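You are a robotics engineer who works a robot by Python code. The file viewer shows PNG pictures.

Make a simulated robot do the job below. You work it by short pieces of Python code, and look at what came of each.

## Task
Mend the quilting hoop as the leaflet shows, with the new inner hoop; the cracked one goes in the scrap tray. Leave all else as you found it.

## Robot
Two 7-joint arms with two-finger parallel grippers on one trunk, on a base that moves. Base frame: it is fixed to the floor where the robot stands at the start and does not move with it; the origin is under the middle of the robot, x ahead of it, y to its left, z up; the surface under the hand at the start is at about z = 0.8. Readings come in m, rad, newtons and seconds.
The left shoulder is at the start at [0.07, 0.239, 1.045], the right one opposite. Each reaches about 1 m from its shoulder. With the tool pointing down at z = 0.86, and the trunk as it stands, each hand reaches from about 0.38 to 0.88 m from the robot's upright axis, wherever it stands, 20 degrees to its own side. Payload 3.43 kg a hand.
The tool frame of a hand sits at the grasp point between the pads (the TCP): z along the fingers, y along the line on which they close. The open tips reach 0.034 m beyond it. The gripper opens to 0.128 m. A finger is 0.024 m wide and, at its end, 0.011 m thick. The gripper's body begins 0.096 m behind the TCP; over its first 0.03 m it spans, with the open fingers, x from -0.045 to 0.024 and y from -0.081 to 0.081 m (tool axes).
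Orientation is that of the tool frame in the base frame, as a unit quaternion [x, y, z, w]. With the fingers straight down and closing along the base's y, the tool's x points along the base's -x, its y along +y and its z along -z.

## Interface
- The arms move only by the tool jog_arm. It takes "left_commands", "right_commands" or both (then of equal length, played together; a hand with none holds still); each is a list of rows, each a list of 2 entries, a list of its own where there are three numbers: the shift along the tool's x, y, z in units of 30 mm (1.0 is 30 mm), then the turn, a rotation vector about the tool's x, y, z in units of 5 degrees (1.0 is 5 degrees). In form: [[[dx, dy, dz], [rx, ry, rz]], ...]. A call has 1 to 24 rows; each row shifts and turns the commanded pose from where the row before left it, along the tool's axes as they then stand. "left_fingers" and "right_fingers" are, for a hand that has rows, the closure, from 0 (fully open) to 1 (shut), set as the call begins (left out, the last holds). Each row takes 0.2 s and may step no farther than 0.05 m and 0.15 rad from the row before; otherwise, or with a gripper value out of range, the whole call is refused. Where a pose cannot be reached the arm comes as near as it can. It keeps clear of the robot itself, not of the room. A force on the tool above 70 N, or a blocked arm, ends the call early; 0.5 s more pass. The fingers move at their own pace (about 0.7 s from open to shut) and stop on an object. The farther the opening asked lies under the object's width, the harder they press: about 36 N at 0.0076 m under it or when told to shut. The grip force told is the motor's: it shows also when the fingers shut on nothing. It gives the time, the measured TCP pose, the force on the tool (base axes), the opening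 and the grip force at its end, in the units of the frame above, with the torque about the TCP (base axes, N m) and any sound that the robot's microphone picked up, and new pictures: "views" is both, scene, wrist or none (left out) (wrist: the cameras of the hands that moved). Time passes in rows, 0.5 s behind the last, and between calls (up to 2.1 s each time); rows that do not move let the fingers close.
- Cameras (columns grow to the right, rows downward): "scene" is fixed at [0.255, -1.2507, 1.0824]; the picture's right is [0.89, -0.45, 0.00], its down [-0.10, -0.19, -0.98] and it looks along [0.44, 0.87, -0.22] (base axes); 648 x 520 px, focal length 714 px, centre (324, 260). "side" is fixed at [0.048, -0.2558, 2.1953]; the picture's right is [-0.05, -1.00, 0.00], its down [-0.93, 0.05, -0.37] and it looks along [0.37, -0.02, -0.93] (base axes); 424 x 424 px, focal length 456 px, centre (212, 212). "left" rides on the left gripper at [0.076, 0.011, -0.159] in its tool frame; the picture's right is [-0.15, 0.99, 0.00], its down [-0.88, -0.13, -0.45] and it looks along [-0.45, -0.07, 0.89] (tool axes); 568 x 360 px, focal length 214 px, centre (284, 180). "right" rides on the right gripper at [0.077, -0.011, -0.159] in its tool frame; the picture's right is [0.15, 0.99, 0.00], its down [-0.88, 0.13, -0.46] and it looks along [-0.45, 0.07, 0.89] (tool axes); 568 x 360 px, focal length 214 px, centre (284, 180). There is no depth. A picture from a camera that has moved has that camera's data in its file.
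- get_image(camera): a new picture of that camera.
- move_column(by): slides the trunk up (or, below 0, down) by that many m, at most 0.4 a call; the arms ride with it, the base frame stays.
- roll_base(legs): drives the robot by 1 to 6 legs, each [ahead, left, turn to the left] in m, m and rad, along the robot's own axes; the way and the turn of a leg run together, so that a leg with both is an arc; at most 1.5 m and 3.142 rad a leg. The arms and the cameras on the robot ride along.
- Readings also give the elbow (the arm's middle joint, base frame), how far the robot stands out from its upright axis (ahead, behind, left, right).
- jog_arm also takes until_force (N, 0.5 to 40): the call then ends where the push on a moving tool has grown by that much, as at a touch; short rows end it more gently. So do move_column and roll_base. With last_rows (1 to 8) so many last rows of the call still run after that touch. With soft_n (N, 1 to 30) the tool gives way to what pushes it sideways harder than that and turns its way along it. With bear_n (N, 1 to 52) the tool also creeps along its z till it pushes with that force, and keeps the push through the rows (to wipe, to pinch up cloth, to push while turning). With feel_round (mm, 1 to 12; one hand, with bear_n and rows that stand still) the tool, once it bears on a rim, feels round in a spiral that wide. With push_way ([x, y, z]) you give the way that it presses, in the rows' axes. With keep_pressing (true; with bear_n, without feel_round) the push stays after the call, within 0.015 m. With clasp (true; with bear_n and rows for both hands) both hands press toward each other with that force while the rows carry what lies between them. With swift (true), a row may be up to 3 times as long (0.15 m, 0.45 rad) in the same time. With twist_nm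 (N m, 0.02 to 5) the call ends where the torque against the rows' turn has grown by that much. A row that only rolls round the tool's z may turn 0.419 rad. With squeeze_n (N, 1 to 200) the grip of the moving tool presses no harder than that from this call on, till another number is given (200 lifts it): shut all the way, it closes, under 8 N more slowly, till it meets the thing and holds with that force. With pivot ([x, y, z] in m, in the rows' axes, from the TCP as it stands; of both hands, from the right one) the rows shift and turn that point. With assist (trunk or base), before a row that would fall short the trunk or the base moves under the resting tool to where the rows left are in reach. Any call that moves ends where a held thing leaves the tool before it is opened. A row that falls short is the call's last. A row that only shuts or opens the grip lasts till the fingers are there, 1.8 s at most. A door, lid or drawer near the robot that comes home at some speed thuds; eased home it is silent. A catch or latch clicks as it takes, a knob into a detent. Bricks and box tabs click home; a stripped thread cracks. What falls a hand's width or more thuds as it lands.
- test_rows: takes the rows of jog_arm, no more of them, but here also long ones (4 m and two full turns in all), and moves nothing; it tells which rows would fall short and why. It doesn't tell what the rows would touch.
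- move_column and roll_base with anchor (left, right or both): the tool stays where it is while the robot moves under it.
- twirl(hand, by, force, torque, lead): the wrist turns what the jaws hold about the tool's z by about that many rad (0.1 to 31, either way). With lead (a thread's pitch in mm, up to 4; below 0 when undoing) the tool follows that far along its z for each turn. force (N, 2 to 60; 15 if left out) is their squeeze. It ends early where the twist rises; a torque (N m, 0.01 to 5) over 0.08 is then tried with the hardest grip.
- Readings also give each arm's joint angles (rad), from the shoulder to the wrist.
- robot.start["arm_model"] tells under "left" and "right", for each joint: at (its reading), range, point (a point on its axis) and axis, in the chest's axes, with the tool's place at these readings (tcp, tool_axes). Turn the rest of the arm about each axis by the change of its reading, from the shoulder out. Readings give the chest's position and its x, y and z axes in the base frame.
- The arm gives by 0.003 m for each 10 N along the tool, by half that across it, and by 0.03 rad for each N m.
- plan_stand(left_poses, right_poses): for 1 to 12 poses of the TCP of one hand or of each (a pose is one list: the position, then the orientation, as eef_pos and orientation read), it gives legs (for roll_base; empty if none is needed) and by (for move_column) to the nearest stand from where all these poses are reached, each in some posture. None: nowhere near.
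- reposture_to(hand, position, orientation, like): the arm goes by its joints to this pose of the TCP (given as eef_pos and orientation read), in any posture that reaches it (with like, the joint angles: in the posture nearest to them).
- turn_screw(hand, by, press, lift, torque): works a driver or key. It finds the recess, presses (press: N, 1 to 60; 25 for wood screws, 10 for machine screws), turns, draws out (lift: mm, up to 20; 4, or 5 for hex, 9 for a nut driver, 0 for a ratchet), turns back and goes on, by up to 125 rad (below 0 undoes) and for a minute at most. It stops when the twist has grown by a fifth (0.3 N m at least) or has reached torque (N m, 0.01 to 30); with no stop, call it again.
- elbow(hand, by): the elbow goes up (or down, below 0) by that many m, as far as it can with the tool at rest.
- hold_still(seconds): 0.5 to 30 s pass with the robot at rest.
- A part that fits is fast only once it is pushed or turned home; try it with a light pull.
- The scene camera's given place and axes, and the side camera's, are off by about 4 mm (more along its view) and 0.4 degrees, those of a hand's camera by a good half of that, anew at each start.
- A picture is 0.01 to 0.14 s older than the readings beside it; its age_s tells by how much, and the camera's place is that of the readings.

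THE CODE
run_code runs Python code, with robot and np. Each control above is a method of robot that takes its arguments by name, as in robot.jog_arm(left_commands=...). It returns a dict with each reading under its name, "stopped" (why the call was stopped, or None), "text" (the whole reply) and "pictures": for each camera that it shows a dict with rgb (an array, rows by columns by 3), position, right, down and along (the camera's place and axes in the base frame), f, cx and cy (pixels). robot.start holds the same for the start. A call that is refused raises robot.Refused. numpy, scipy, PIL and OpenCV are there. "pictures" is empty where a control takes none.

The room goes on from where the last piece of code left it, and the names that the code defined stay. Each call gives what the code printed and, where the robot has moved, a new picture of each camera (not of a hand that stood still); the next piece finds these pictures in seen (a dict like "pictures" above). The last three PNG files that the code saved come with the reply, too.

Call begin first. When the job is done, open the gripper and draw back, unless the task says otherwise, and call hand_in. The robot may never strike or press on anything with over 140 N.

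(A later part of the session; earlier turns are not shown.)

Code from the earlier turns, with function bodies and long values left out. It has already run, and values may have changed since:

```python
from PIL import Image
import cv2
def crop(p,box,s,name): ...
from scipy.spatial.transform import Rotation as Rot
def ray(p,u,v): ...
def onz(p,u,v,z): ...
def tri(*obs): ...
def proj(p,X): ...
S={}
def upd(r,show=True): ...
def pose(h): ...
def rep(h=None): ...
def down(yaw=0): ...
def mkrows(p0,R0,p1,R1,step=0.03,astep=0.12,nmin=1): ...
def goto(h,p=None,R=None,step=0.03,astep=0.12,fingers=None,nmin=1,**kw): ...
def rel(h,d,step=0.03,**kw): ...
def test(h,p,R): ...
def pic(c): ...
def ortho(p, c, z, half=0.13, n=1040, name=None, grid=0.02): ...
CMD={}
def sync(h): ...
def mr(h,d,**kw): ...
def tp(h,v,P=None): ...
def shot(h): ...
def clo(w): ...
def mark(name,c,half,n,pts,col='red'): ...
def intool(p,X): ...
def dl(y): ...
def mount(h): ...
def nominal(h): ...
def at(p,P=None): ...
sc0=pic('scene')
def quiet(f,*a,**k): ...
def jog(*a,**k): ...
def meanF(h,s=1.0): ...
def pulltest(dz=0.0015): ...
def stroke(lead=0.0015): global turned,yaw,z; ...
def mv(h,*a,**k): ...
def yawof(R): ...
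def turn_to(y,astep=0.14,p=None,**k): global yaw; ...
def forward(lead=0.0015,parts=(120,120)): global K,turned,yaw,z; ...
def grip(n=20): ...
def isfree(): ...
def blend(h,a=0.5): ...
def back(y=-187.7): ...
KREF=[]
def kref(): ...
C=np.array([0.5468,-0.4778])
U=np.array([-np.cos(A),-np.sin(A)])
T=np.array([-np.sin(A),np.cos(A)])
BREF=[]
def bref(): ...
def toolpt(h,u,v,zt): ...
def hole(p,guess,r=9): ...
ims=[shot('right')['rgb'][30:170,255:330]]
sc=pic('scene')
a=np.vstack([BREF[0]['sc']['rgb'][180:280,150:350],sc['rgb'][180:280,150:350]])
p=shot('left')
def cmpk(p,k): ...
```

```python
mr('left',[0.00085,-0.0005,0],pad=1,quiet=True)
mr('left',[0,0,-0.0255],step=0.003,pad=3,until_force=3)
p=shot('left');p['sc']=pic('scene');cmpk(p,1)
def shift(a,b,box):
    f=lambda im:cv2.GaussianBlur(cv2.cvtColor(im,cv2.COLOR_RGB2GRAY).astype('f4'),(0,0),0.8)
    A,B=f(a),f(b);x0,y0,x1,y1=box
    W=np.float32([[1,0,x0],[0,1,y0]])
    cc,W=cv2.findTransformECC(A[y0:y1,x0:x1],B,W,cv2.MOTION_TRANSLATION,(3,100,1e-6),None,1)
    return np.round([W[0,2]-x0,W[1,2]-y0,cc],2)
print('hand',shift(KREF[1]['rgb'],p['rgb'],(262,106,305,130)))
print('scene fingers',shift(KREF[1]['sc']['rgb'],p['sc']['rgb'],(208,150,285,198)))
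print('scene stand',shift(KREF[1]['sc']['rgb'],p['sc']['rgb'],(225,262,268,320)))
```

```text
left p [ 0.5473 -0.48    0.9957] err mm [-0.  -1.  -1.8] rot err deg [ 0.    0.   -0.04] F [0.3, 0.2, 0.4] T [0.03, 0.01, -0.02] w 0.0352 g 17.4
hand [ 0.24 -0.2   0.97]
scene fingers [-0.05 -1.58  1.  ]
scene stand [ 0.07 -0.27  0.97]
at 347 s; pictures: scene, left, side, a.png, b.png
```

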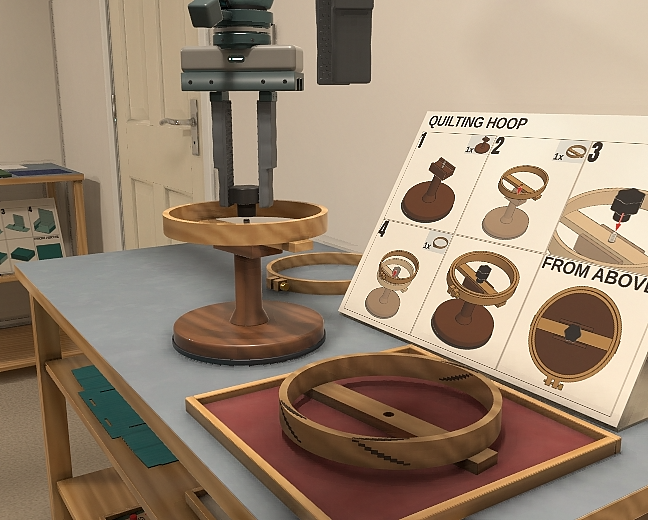

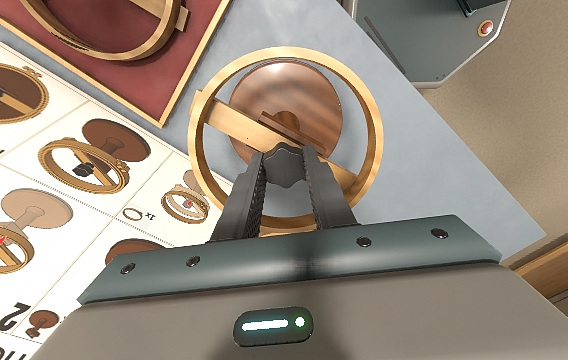

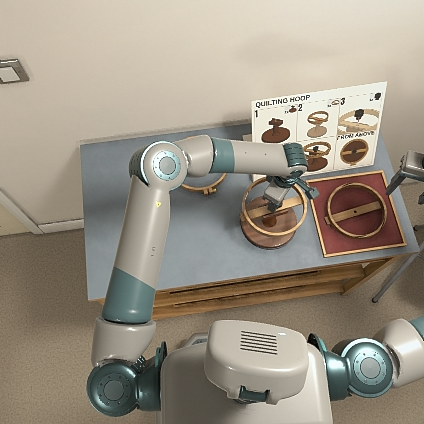

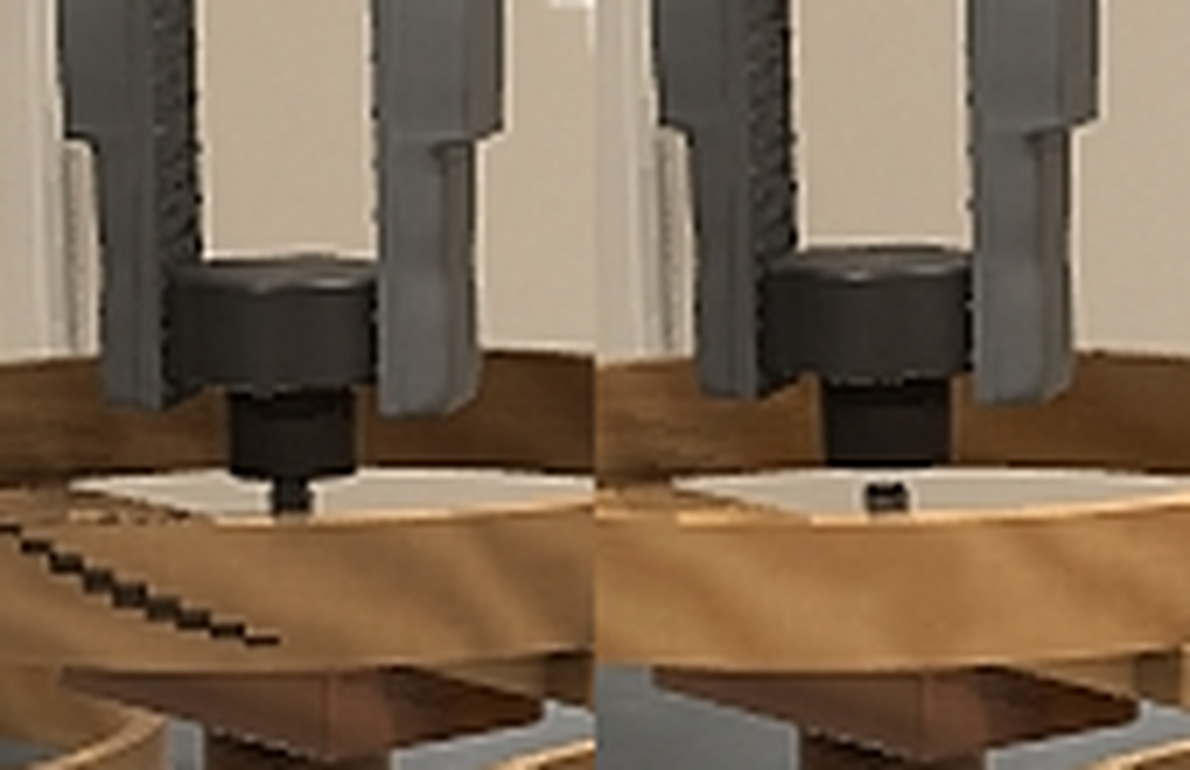

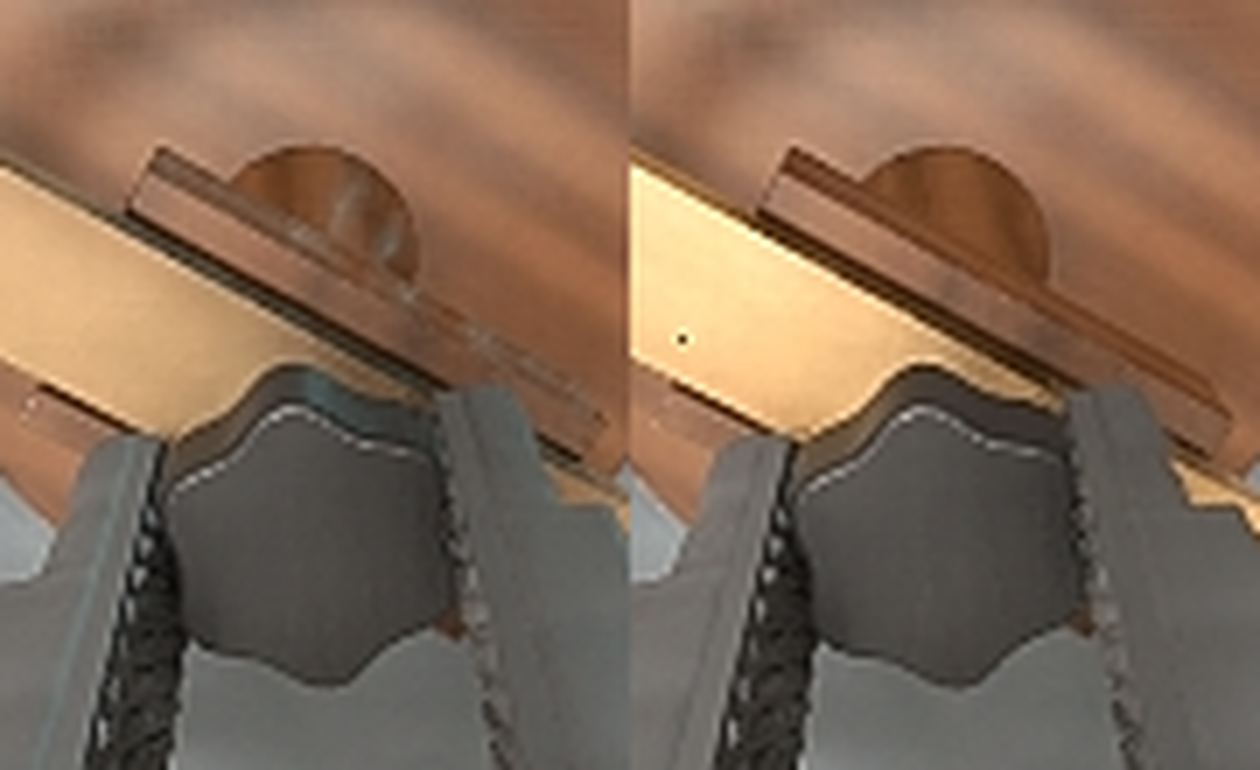

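```python
r=mr('left',[0,0,-0.016],step=0.001,until_force=3.5)
print(meanF('left'));rep('left')
p=shot('left');p['sc']=pic('scene');cmpk(p,0)
print('scene fingers',shift(KREF[0]['sc']['rgb'],p['sc']['rgb'],(208,150,285,198)))
```

```text
STOPPED: stopped in row 9 (left hand): the force on the tool changed by as much as was asked; the commanded pose now lies on the row's line, as far along as the tool got
  > stopped in row 9 (left hand): the force on the tool changed by as much as was asked; the commanded pose now lies on the row's line, as far along as the tool got
left p [ 0.5476 -0.4806  0.9917] err mm [ 0.2 -1.6 10.2] rot err deg [ 0.    0.   -0.04] F [0.1, 0.1, 0.8] T [0.01, -0.02, -0.01] w 0.0352 g 17.5
(array([-0.1,  0.3, -0.1]), array([ 0.01,  0.01, -0.01]))
left p [ 0.5474 -0.4806  0.9917] z [ 0.  0. -1.] y [-0.7919  0.6107  0.    ] F [-0.1, 0.3, -0.1] T [0.01, 0.01, -0.01] w 0.0352 g 17.5 
   q [1.89, -0.148, -2.026, 1.457, 1.976, -1.133, 2.354] elb [0.4736, -0.1721, 1.3612]
scene fingers [ 0.57 -2.37  1.  ]
at 351 s; pictures: scene, left, side, a.png, b.png
```

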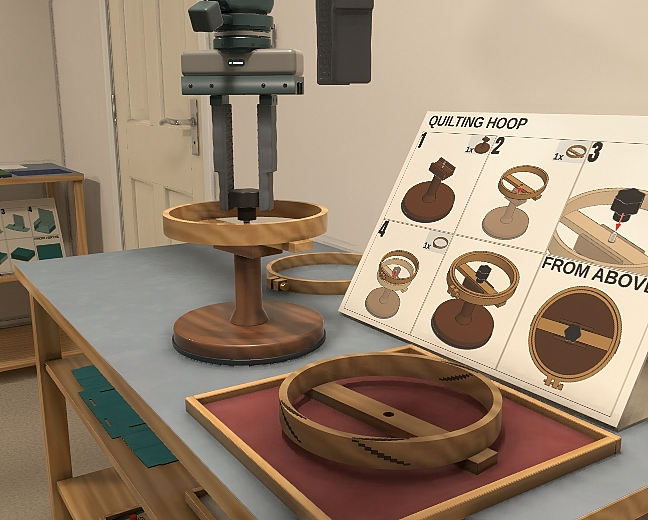

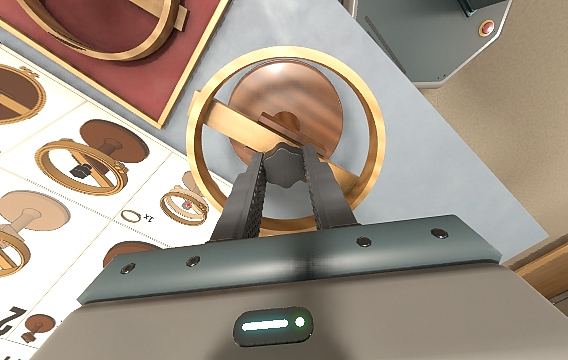

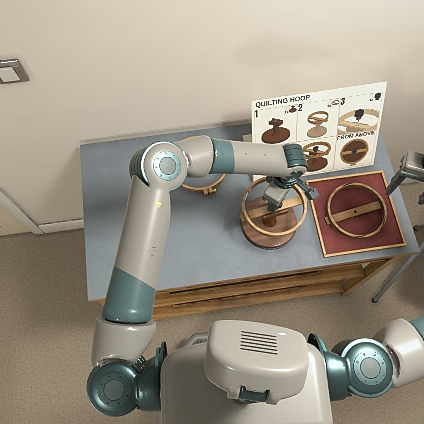

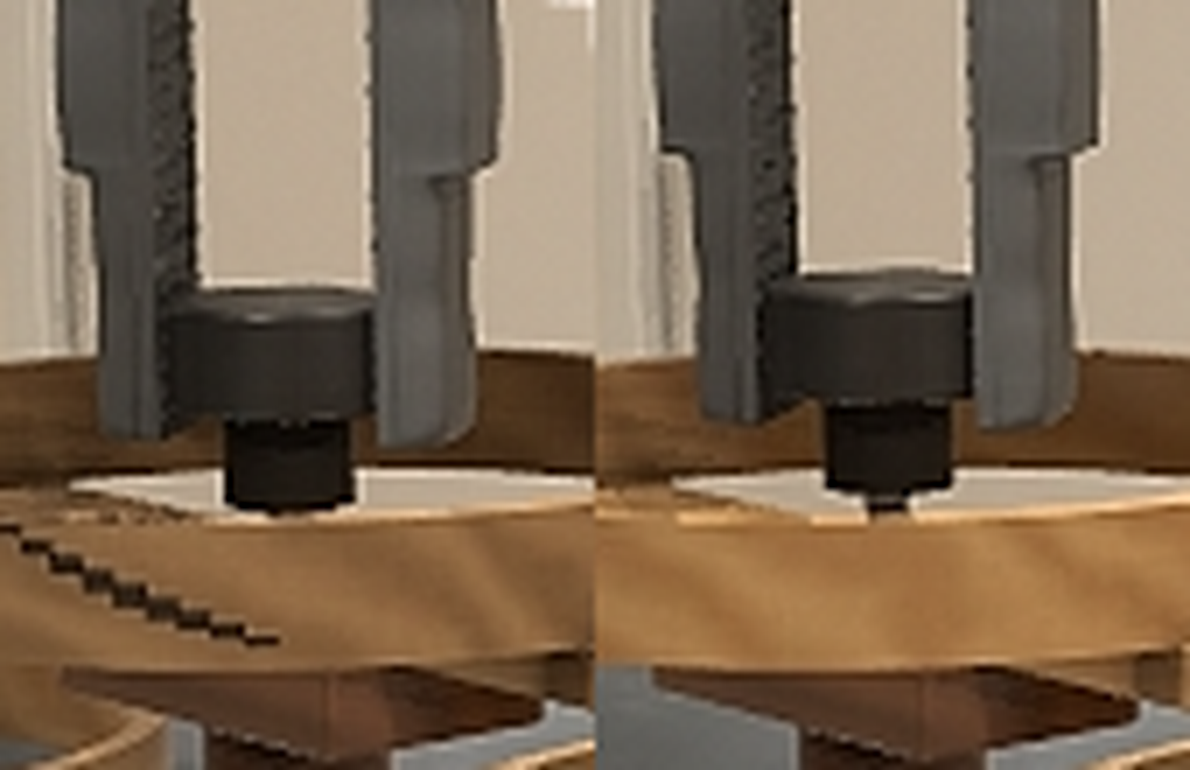

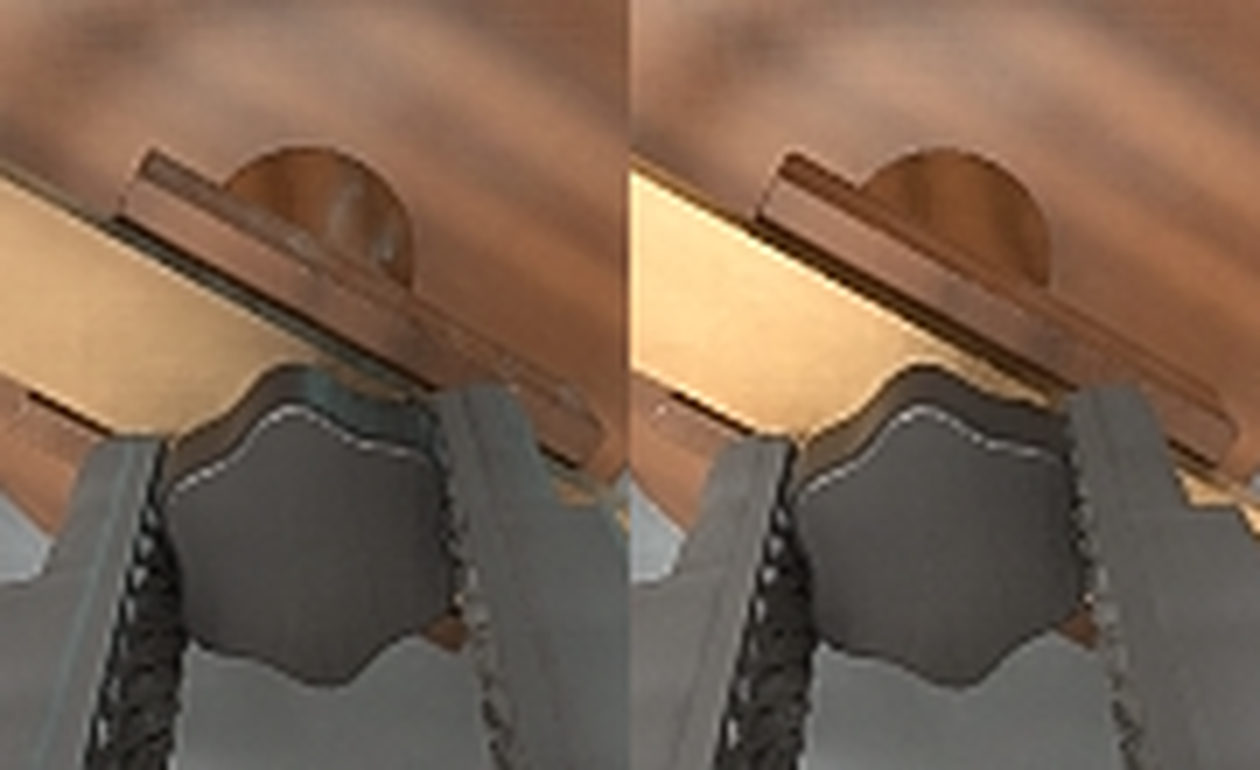

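```python
mr('left',[0,0,0.001],pad=1,quiet=True)
mr('left',[-0.0004,0.0010,0],pad=2)
p=shot('left');p['sc']=pic('scene')
print('hand',shift(KREF[0]['rgb'],p['rgb'],(262,106,305,130)),'scene',shift(KREF[0]['sc']['rgb'],p['sc']['rgb'],(208,150,285,198)))
r=mr('left',[0,0,-0.012],step=0.0007,until_force=3.5)
print(meanF('left'))
p=shot('left');p['sc']=pic('scene');cmpk(p,0)
print('hand',shift(KREF[0]['rgb'],p['rgb'],(262,106,305,130)),'scene',shift(KREF[0]['sc']['rgb'],p['sc']['rgb'],(208,150,285,198)))
```

```text
left p [ 0.5478 -0.4785  0.993 ] err mm [0.6 1.1 0.3] rot err deg [0. 0. 0.] F [-0.8, -0.2, 0.0] T [-0.01, -0.02, -0.05] w 0.0352 g 17.9
hand [ 1.09 -1.17  0.95] scene [ 0.63 -3.16  1.  ]
STOPPED: stopped in row 14 (left hand): the force on the tool changed by as much as was asked; the commanded pose now lies on the row's line, as far along as the tool got
  > stopped in row 14 (left hand): the force on the tool changed by as much as was asked; the commanded pose now lies on the row's line, as far along as the tool got
left p [ 0.5485 -0.4771  0.9844] err mm [1.3 2.5 3.7] rot err deg [ 0.05 -0.1  -0.05] F [2.2, 0.8, 1.6] T [0.05, -0.07, 0.0] w 0.0352 g 17.5
(array([-1.5,  2.1,  0.7]), array([0.01, 0.01, 0.  ]))
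hand [0.   0.31 0.99] scene [0.2  3.07 0.99]
at 356 s; pictures: scene, left, side, a.png, b.png
```

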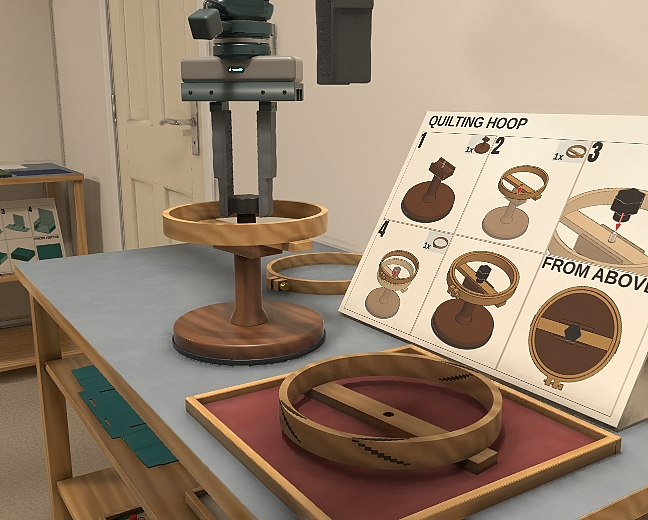

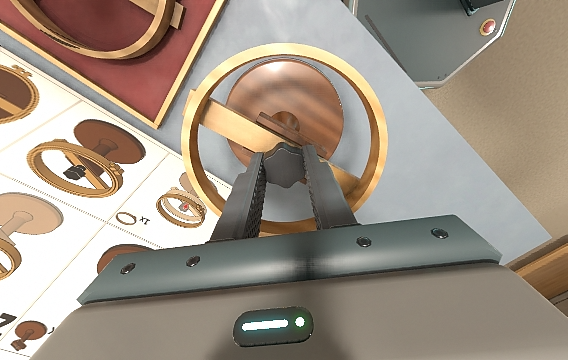

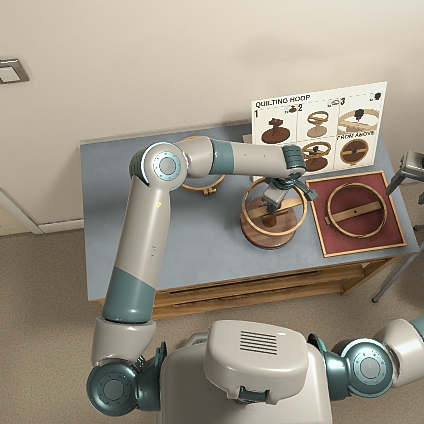

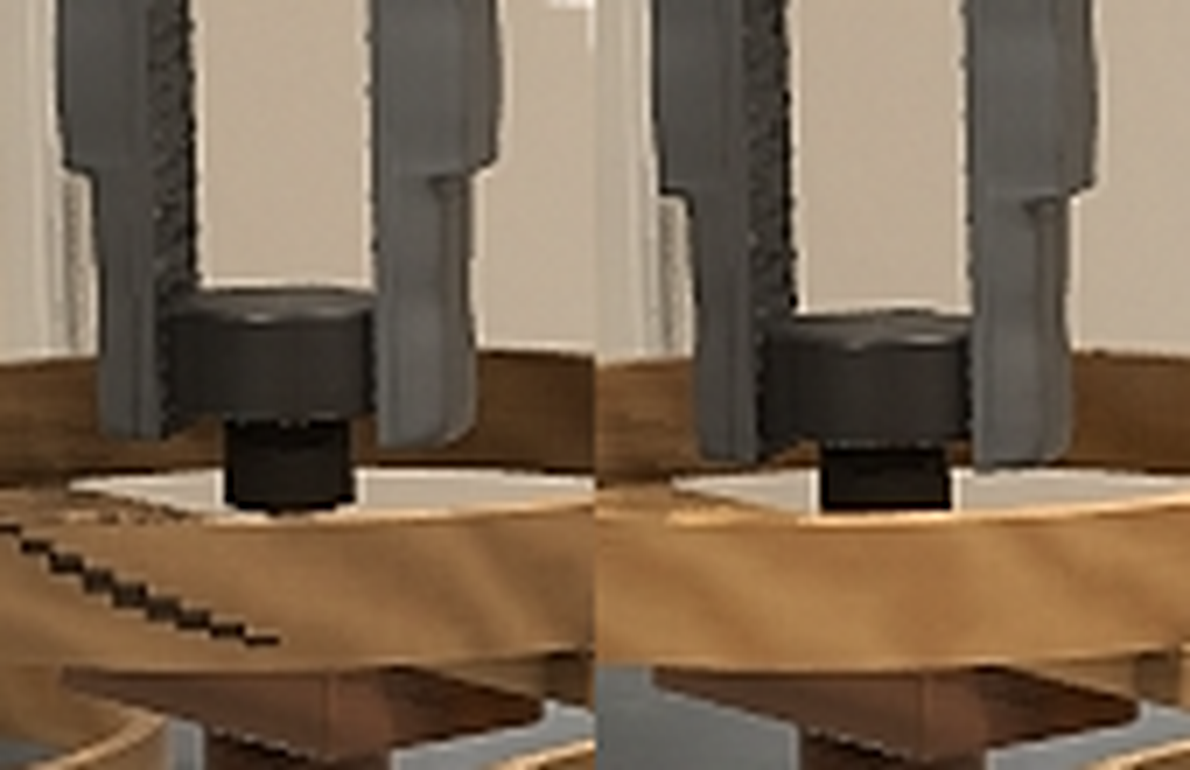

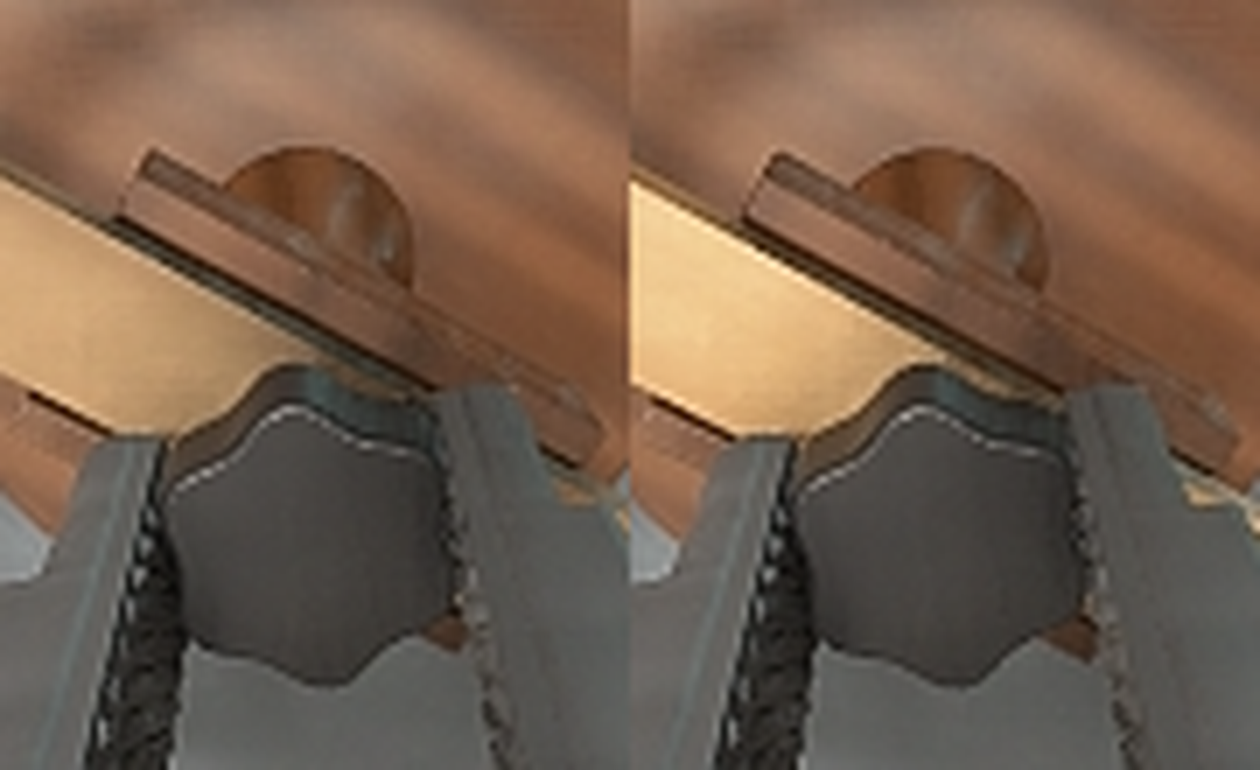

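```python
K=CMD['left'][0][:2]+[-0.0004,0.0002];z=CMD['left'][0][2]-0.001;yaw=52.4;TL=Rot.identity()
mv('left',[K[0],K[1],z],dl(yaw),pad=4)
turnedin=0
def screwin(parts=(60,60,60,60),lead=0.0015,tw=0.25):
    global z,turnedin,K
    Fs=[]
    for d in parts:
        z-=lead*d/360;turnedin+=d
        r=turn_to(yaw-d,astep=0.12,p=[K[0],K[1],z],pad=3,twist_nm=tw)
        if r['stopped']:return False
        Fs.append(S['left_force'])
    F=np.mean(Fs,0);K=K+np.clip(F[:2]*0.00012,-.001,.001);return True
screwin()
for dz in(0.0015,0.001,0.001):
    if pulltest(dz)<-3:print('engaged');break
sc=pic('scene')
a=np.hstack([sc0['rgb'][180:260,190:300],sc['rgb'][180:260,190:300]])
Image.fromarray(a).resize((1320,480),Image.LANCZOS).save('a.png')
```

```text
left p [ 0.5485 -0.4771  0.9844] err mm [ 0.4 -0.2  1. ] rot err deg [ 0.05 -0.1  -0.09] F [2.0, 1.9, 2.9] T [0.06, -0.04, 0.01] w 0.0352 g 17.4
left p [ 0.5487 -0.4776  0.9842] err mm [ 0.6 -0.7  1. ] rot err deg [ 0.11 -0.12 -0.2 ] F [1.4, -2.6, 2.0] T [-0.02, -0.01, 0.06] w 0.0352 g 17.6
left p [ 0.5474 -0.4782  0.9845] err mm [-0.7 -1.3  1.6] rot err deg [ 0.03 -0.16 -0.23] F [1.7, -0.5, 2.5] T [0.01, -0.07, 0.04] w 0.0352 g 17.4
left p [ 0.5469 -0.4781  0.9842] err mm [-1.2 -1.2  1.5] rot err deg [-0.1  -0.05 -0.09] F [1.3, -2.3, 3.4] T [-0.06, -0.03, 0.09] w 0.0352 g 18.0
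left p [ 0.5458 -0.4779  0.9838] err mm [-2.3 -1.   1.4] rot err deg [ 0.11 -0.01 -0.2 ] F [-4.1, 0.0, -0.3] T [-0.08, -0.04, 0.02] w 0.0352 g 17.9
pull [-2.5 -0.7 -2.9]
pull [ 0.8  0.8 -8.4]
engaged
at 370 s; pictures: scene, left, side, a.png
```

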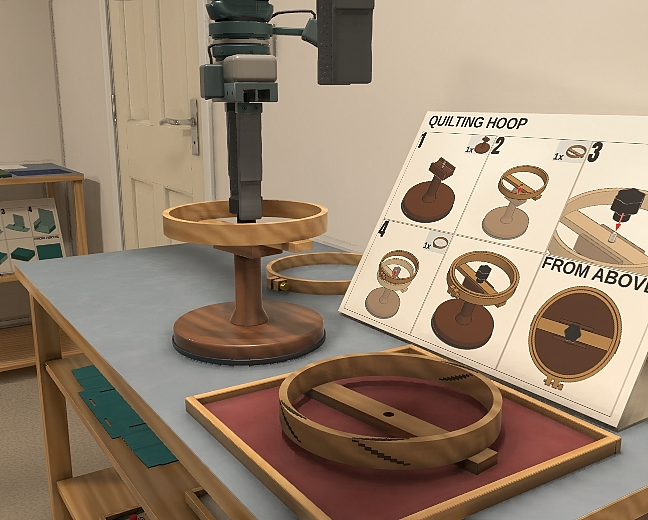

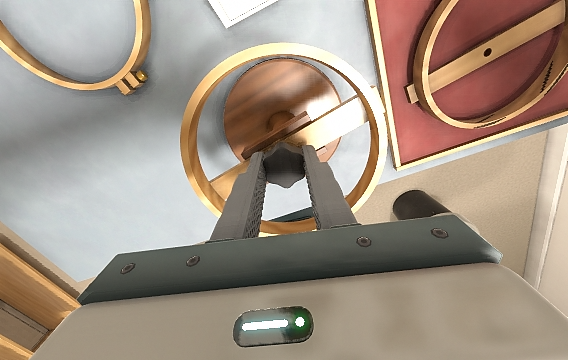

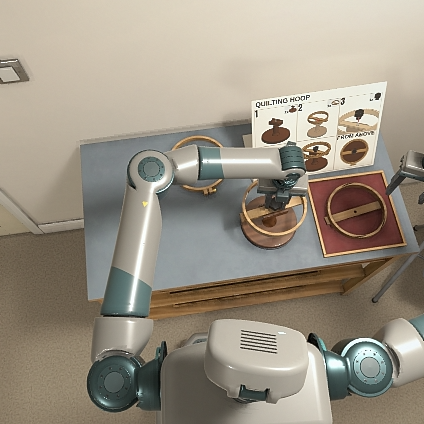

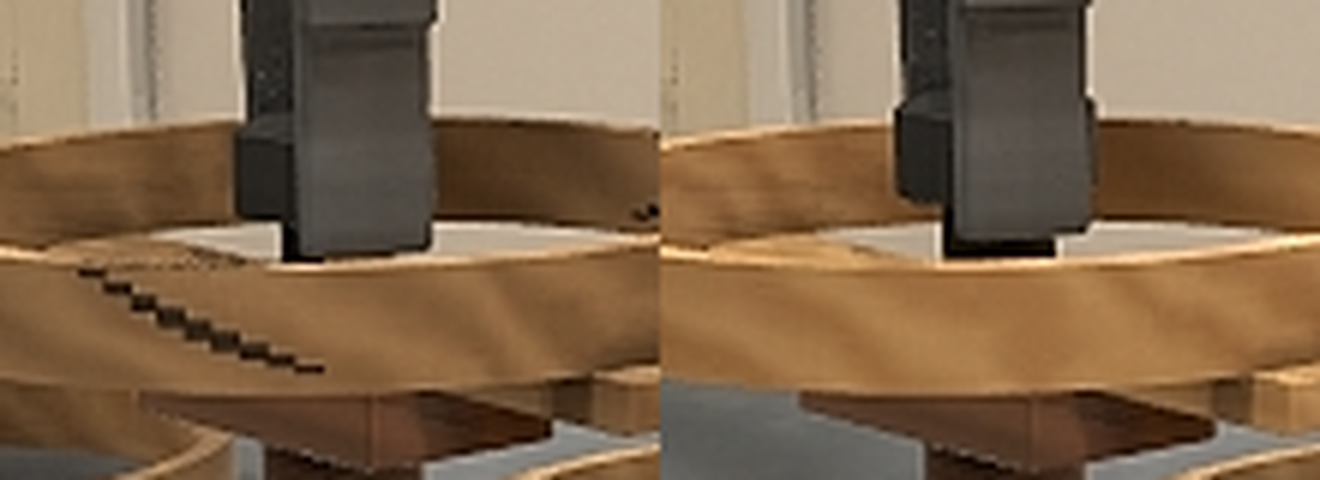

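```python
mr('left',[0,0,-0.002],pad=1,quiet=True)
K=np.array([0.5472,-0.4778]);z=0.9832
def back_in(y=52.4):
    mv('left',fingers=clo(0.048),pad=3,quiet=True);blend('left')
    r=turn_to(y,astep=0.3,p=[K[0],K[1],z],pad=1,quiet=True)
    assert not r['stopped']
    blend('left');mv('left',[K[0],K[1],z],down(yaw),quiet=True)
for i in range(4):
    back_in();grip()
    ok=screwin((120,120))
    print(turnedin,z,K)
    if not ok:break
sc=pic('scene')
a=np.hstack([sc0['rgb'][180:260,190:300],sc['rgb'][180:260,190:300]])
Image.fromarray(a).resize((1320,480),Image.LANCZOS).save('a.png')
```

```text
grip 0.0352 [-2.1, 0.0, 0.7]
left p [ 0.5476 -0.4773  0.9831] err mm [0.4 0.5 0.4] rot err deg [0.   0.   0.03] F [-2.2, 2.0, 0.3] T [-0.08, -0.04, 0.09] w 0.0352 g 17.7
left p [ 0.5486 -0.4782  0.9826] err mm [ 1.4 -0.4  0.4] rot err deg [ 0.01  0.11 -0.2 ] F [1.8, 2.5, 0.3] T [-0.06, -0.03, 0.05] w 0.0352 g 17.4
480 0.9822000000000001 [ 0.5472 -0.4775]
grip 0.0353 [3.0, 0.5, 1.3]
left p [ 0.5474 -0.4793  0.9829] err mm [ 0.2 -1.8  1.2] rot err deg [-0.06 -0.1  -0.13] F [1.5, -5.0, 0.8] T [0.08, -0.09, 0.07] w 0.0353 g 17.7
left p [ 0.5454 -0.4777  0.9833] err mm [-1.8 -0.2  2.1] rot err deg [-0.11  0.01 -0.31] F [-3.2, -0.2, 0.3] T [-0.02, -0.01, 0.07] w 0.0353 g 16.8
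720 0.9812000000000002 [ 0.5471 -0.4778]
grip 0.0355 [0.6, -2.9, 0.3]
left p [ 0.5466 -0.4775  0.9844] err mm [-0.5  0.3  3.7] rot err deg [-0.1   0.06 -0.13] F [-2.7, -2.7, 0.7] T [0.06, 0.15, 0.02] w 0.0354 g 17.4
left p [ 0.5469 -0.4778  0.984 ] err mm [-0.2  0.   3.8] rot err deg [ 0.11 -0.01  0.15] F [1.9, -0.2, 0.1] T [-0.05, -0.01, 0.03] w 0.0354 g 17.6
960 0.9802000000000003 [ 0.547 -0.478]
grip 0.0353 [2.8, 1.1, -0.2]
left p [ 0.5476 -0.4784  0.9807] err mm [ 0.6 -0.4  1. ] rot err deg [-0.32 -0.06 -0.13] F [1.5, -2.3, -0.3] T [-0.19, 0.02, 0.02] w 0.0353 g 17.5
left p [ 0.5469 -0.4777  0.9803] err mm [-0.1  0.3  1.1] rot err deg [-0.21  0.24 -0.31] F [-3.0, 0.5, 0.5] T [0.09, 0.19, -0.02] w 0.0353 g 18.0
1200 0.9792000000000004 [ 0.5469 -0.4781]
at 436 s; pictures: scene, left, side, a.png
```

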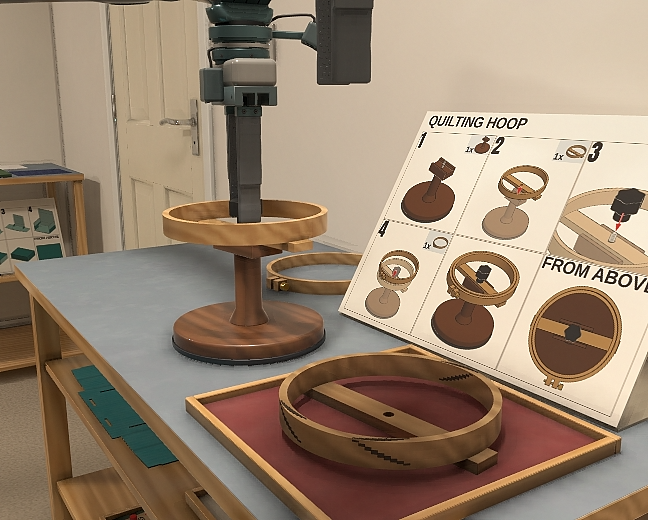

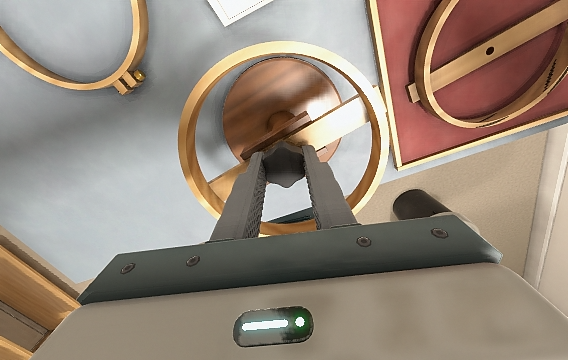

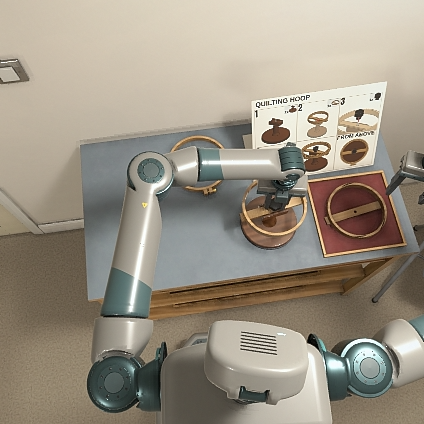

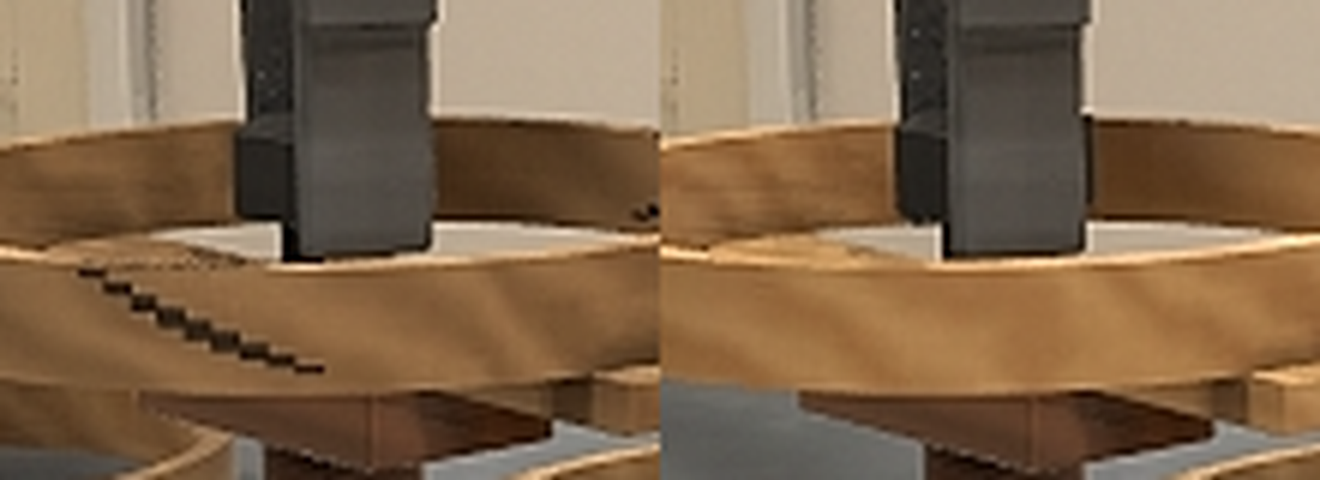

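```python
back_in();grip(200)
scA=pic('scene')
for i in range(8):
    z-=0.0015*30/360;turnedin+=30
    r=turn_to(yaw-30,astep=0.05,p=[K[0],K[1],z],pad=2,twist_nm=0.2)
    if r['stopped'] or S['left_ft_torque'][2]>0.25:break
print(turnedin,yaw,yawof(pose('left')[1]))
sc=pic('scene')
a=np.hstack([scA['rgb'][180:380,140:350],sc['rgb'][180:380,140:350]])
Image.fromarray(a).resize((1260,600),Image.LANCZOS).save('a.png')
```

```text
grip 0.0352 [3.9, 1.0, 1.0]
left p [ 0.5459 -0.4778  0.9794] err mm [-1.   0.3  0.3] rot err deg [-0.04  0.22  0.44] F [4.0, 0.6, 0.6] T [0.06, 0.21, 0.04] w 0.0352 g 36.0
left p [ 0.5459 -0.4778  0.9793] err mm [-1.   0.3  0.3] rot err deg [0.01 0.11 0.26] F [3.7, -0.6, 0.4] T [0.13, 0.25, 0.01] w 0.0352 g 35.6
left p [ 0.5458 -0.4779  0.9792] err mm [-1.1  0.2  0.4] rot err deg [ 0.11 -0.04  0.26] F [2.2, 2.5, -0.1] T [0.18, -0.14, 0.04] w 0.0352 g 36.2
left p [ 0.5458 -0.4778  0.9791] err mm [-1.1  0.3  0.4] rot err deg [ 0.29 -0.19  0.19] F [3.8, 2.1, 1.4] T [0.18, -0.18, 0.05] w 0.0352 g 35.8
left p [ 0.5472 -0.4781  0.9786] err mm [0.3 0.  0. ] rot err deg [-0.01 -0.16  0.22] F [1.9, 3.0, 0.5] T [0.2, -0.14, 0.05] w 0.0352 g 36.0
left p [ 0.5472 -0.4781  0.9785] err mm [0.3 0.  0. ] rot err deg [-0.05 -0.15 -0.04] F [1.0, 5.1, 0.2] T [0.0, -0.03, 0.03] w 0.0352 g 36.7
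left p [ 0.5472 -0.4781  0.9784] err mm [0.3 0.  0.1] rot err deg [-0.07 -0.25 -0.14] F [4.1, 0.9, 0.6] T [-0.03, -0.08, 0.02] w 0.0352 g 35.7
left p [ 0.5472 -0.4781  0.9783] err mm [0.3 0.  0.1] rot err deg [-0.12 -0.11 -0.08] F [2.3, 0.9, 0.0] T [-0.04, -0.02, 0.09] w 0.0352 g 35.9
1440 -187.6 172.3183923501656
at 465 s; pictures: scene, side, a.png
```

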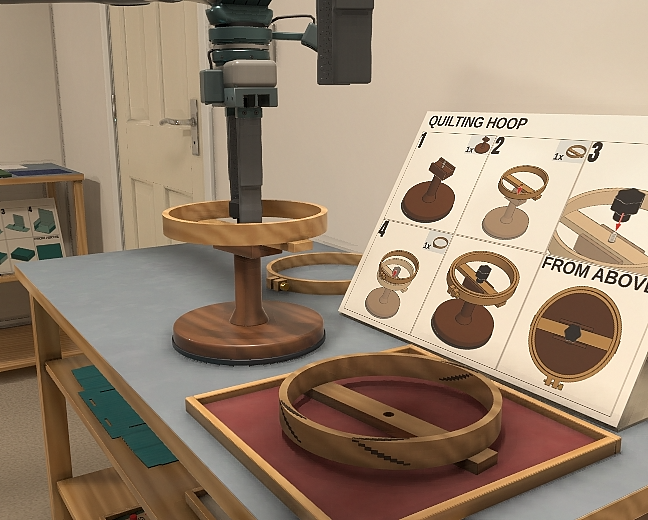

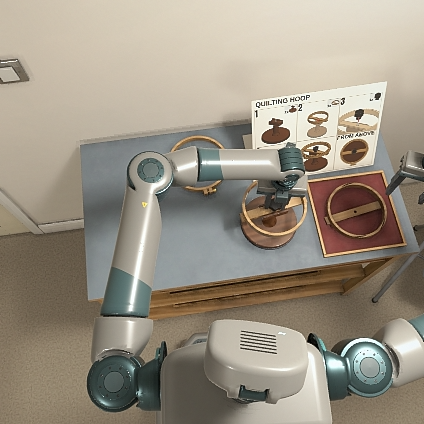

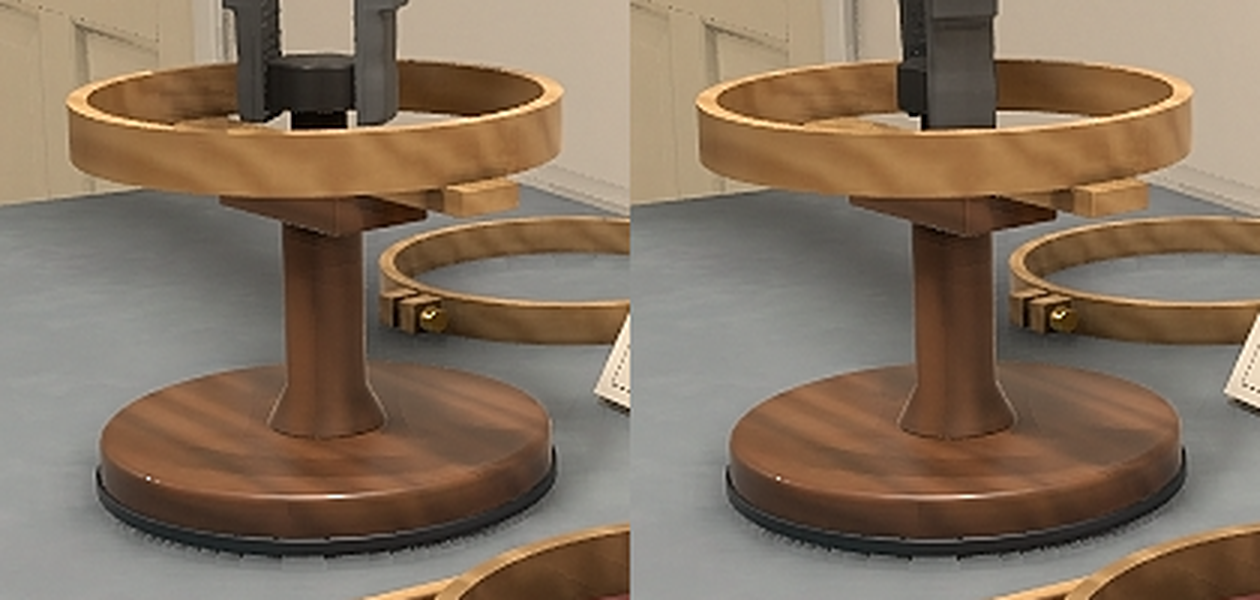

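```python
for i in range(12):
    turnedin+=4;z-=0.0015*4/360
    r=turn_to(yaw-4,astep=0.025,p=[K[0],K[1],z],pad=4,quiet=True)
    s=shift(scA['rgb'],pic('scene')['rgb'],(280,240,320,256))
    print(turnedin,S['left_ft_torque'],S['left_force'],round(yawof(pose('left')[1])-360-yaw,2),S['left_gripper_width'],s)
    if r['stopped'] or S['left_ft_torque'][2]>0.3 or abs(s[0])>2.5:break
sc=pic('scene')
a=np.hstack([scA['rgb'][180:380,140:350],sc['rgb'][180:380,140:350]])
Image.fromarray(a).resize((1260,600),Image.LANCZOS).save('a.png')
```

```text
1444 [-0.04, -0.04, 0.1] [2.7, 0.9, -1.2] 0.01 0.0352 [-0.1   0.04  1.  ]
1448 [-0.11, -0.05, 0.1] [3.7, 1.5, -0.2] 0.2 0.0352 [-0.11  0.04  1.  ]
1452 [-0.01, -0.05, 0.15] [2.8, 0.6, 0.0] -0.1 0.0352 [-0.15  0.09  1.  ]
1456 [-0.04, -0.07, 0.16] [0.3, 2.8, 0.5] 0.06 0.0352 [-0.13  0.07  1.  ]
1460 [-0.01, -0.01, 0.16] [-0.1, 3.5, -0.2] 0.17 0.0352 [-0.2   0.08  1.  ]
1464 [-0.05, -0.05, 0.19] [-0.6, 2.8, -0.2] 0.17 0.0352 [-0.22  0.1   0.99]
1468 [-0.03, -0.04, 0.16] [-0.9, 3.0, 0.9] 0.07 0.0352 [-0.28  0.1   0.99]
1472 [-0.02, -0.04, 0.17] [1.9, 1.6, 0.1] 0.08 0.0352 [-0.32  0.15  0.99]
1476 [-0.05, -0.03, 0.17] [2.3, 1.2, 0.5] 0.17 0.0352 [-0.36  0.16  0.99]
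1480 [-0.03, -0.02, 0.2] [2.2, 1.6, -0.3] 0.31 0.0352 [-0.42  0.17  0.99]
1484 [-0.01, -0.06, 0.2] [0.7, -1.9, 0.1] 0.42 0.0352 [-0.49  0.17  0.99]
1488 [-0.04, -0.05, 0.18] [2.3, -0.2, 1.0] 0.42 0.0352 [-0.54  0.18  0.99]
at 483 s; pictures: scene, left, side, a.png
```

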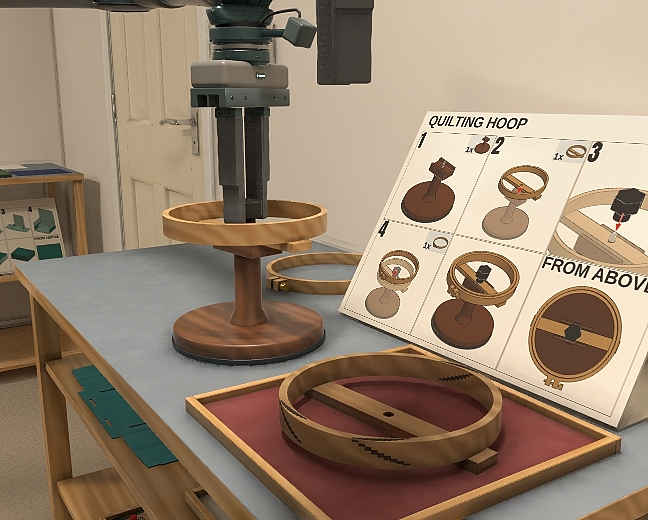

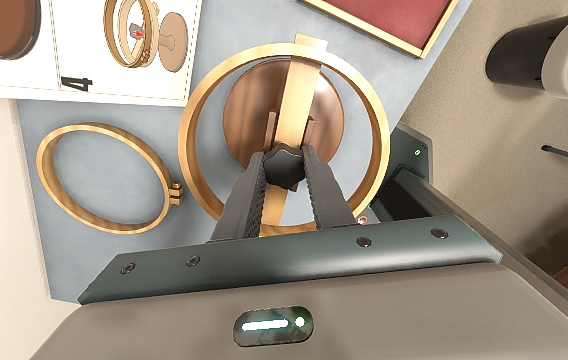

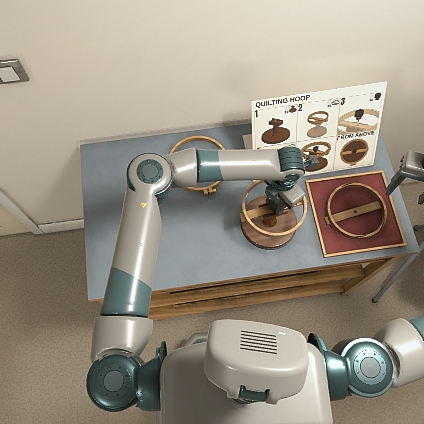

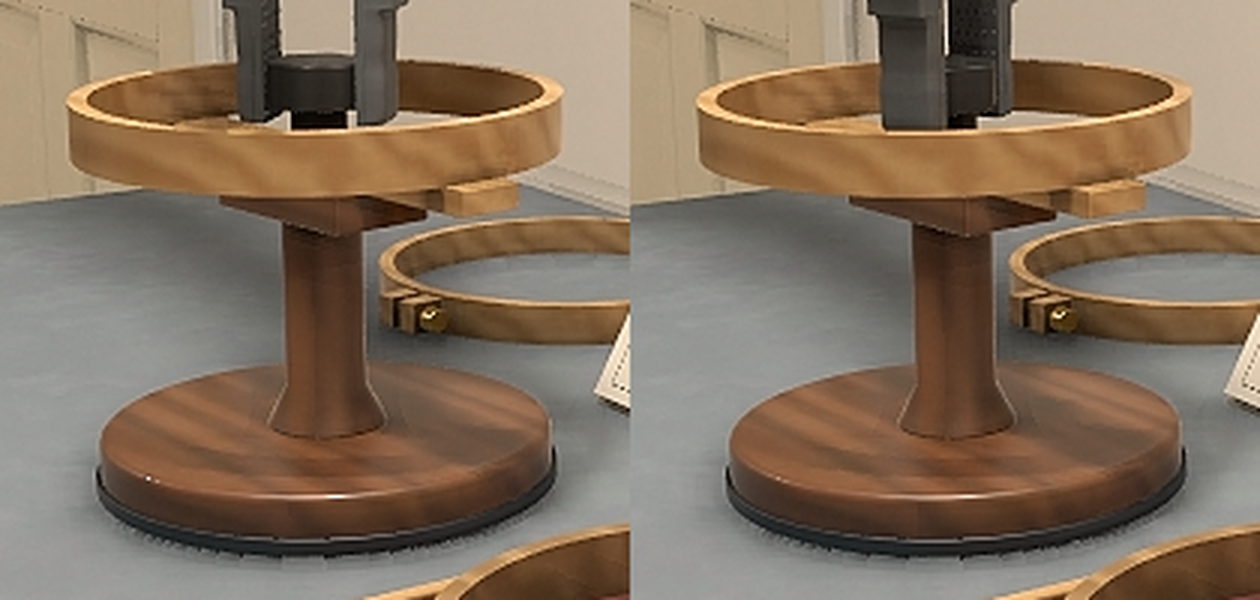

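```python
back_in(yaw+120);grip(200)
for i in range(10):
    turnedin+=4;z-=0.0015*4/360
    r=turn_to(yaw-4,astep=0.025,p=[K[0],K[1],z],pad=5,quiet=True)
    s=shift(scA['rgb'],pic('scene')['rgb'],(280,240,320,256))
    print(turnedin,S['left_ft_torque'],S['left_force'],round(yawof(pose('left')[1])-yaw,2),S['left_gripper_width'],s)
    if r['stopped'] or S['left_ft_torque'][2]>0.27 or abs(s[0])>2.5:break
print(meanF('left'))
sc=pic('scene')
a=np.hstack([sc0['rgb'][180:260,190:300],sc['rgb'][180:260,190:300]])
Image.fromarray(a).resize((1320,480),Image.LANCZOS).save('a.png')
```

```text
grip 0.0349 [-2.1, -1.4, 0.1]
1492 [-0.05, -0.06, 0.2] [-3.0, -1.1, -0.1] 0.53 0.0349 [-0.51  0.18  0.99]
1496 [0.03, -0.02, 0.14] [-1.2, -3.0, 0.6] 0.57 0.0349 [-0.55  0.19  0.99]
1500 [0.12, 0.25, 0.16] [1.0, -3.2, -0.1] 0.42 0.0349 [-0.54  0.21  0.99]
1504 [0.09, 0.2, 0.2] [-1.3, -0.9, 0.2] 0.53 0.0349 [-0.53  0.19  0.99]
1508 [0.1, 0.21, 0.23] [1.6, -3.3, -0.5] 0.63 0.0349 [-0.57  0.19  0.99]
1512 [0.08, 0.2, 0.24] [3.4, -0.1, 1.3] 0.82 0.0349 [-0.57  0.2   0.99]
1516 [0.14, 0.19, 0.2] [3.5, -2.1, -0.1] 0.69 0.0349 [-0.62  0.2   0.99]
1520 [0.0, -0.04, 0.3] [1.6, -2.9, 0.9] 0.48 0.0349 [-0.6   0.2   0.99]
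(array([ 1.8, -3.1, -0.3]), array([ 0.  , -0.02,  0.15]))
at 503 s; pictures: scene, left, side, a.png
```

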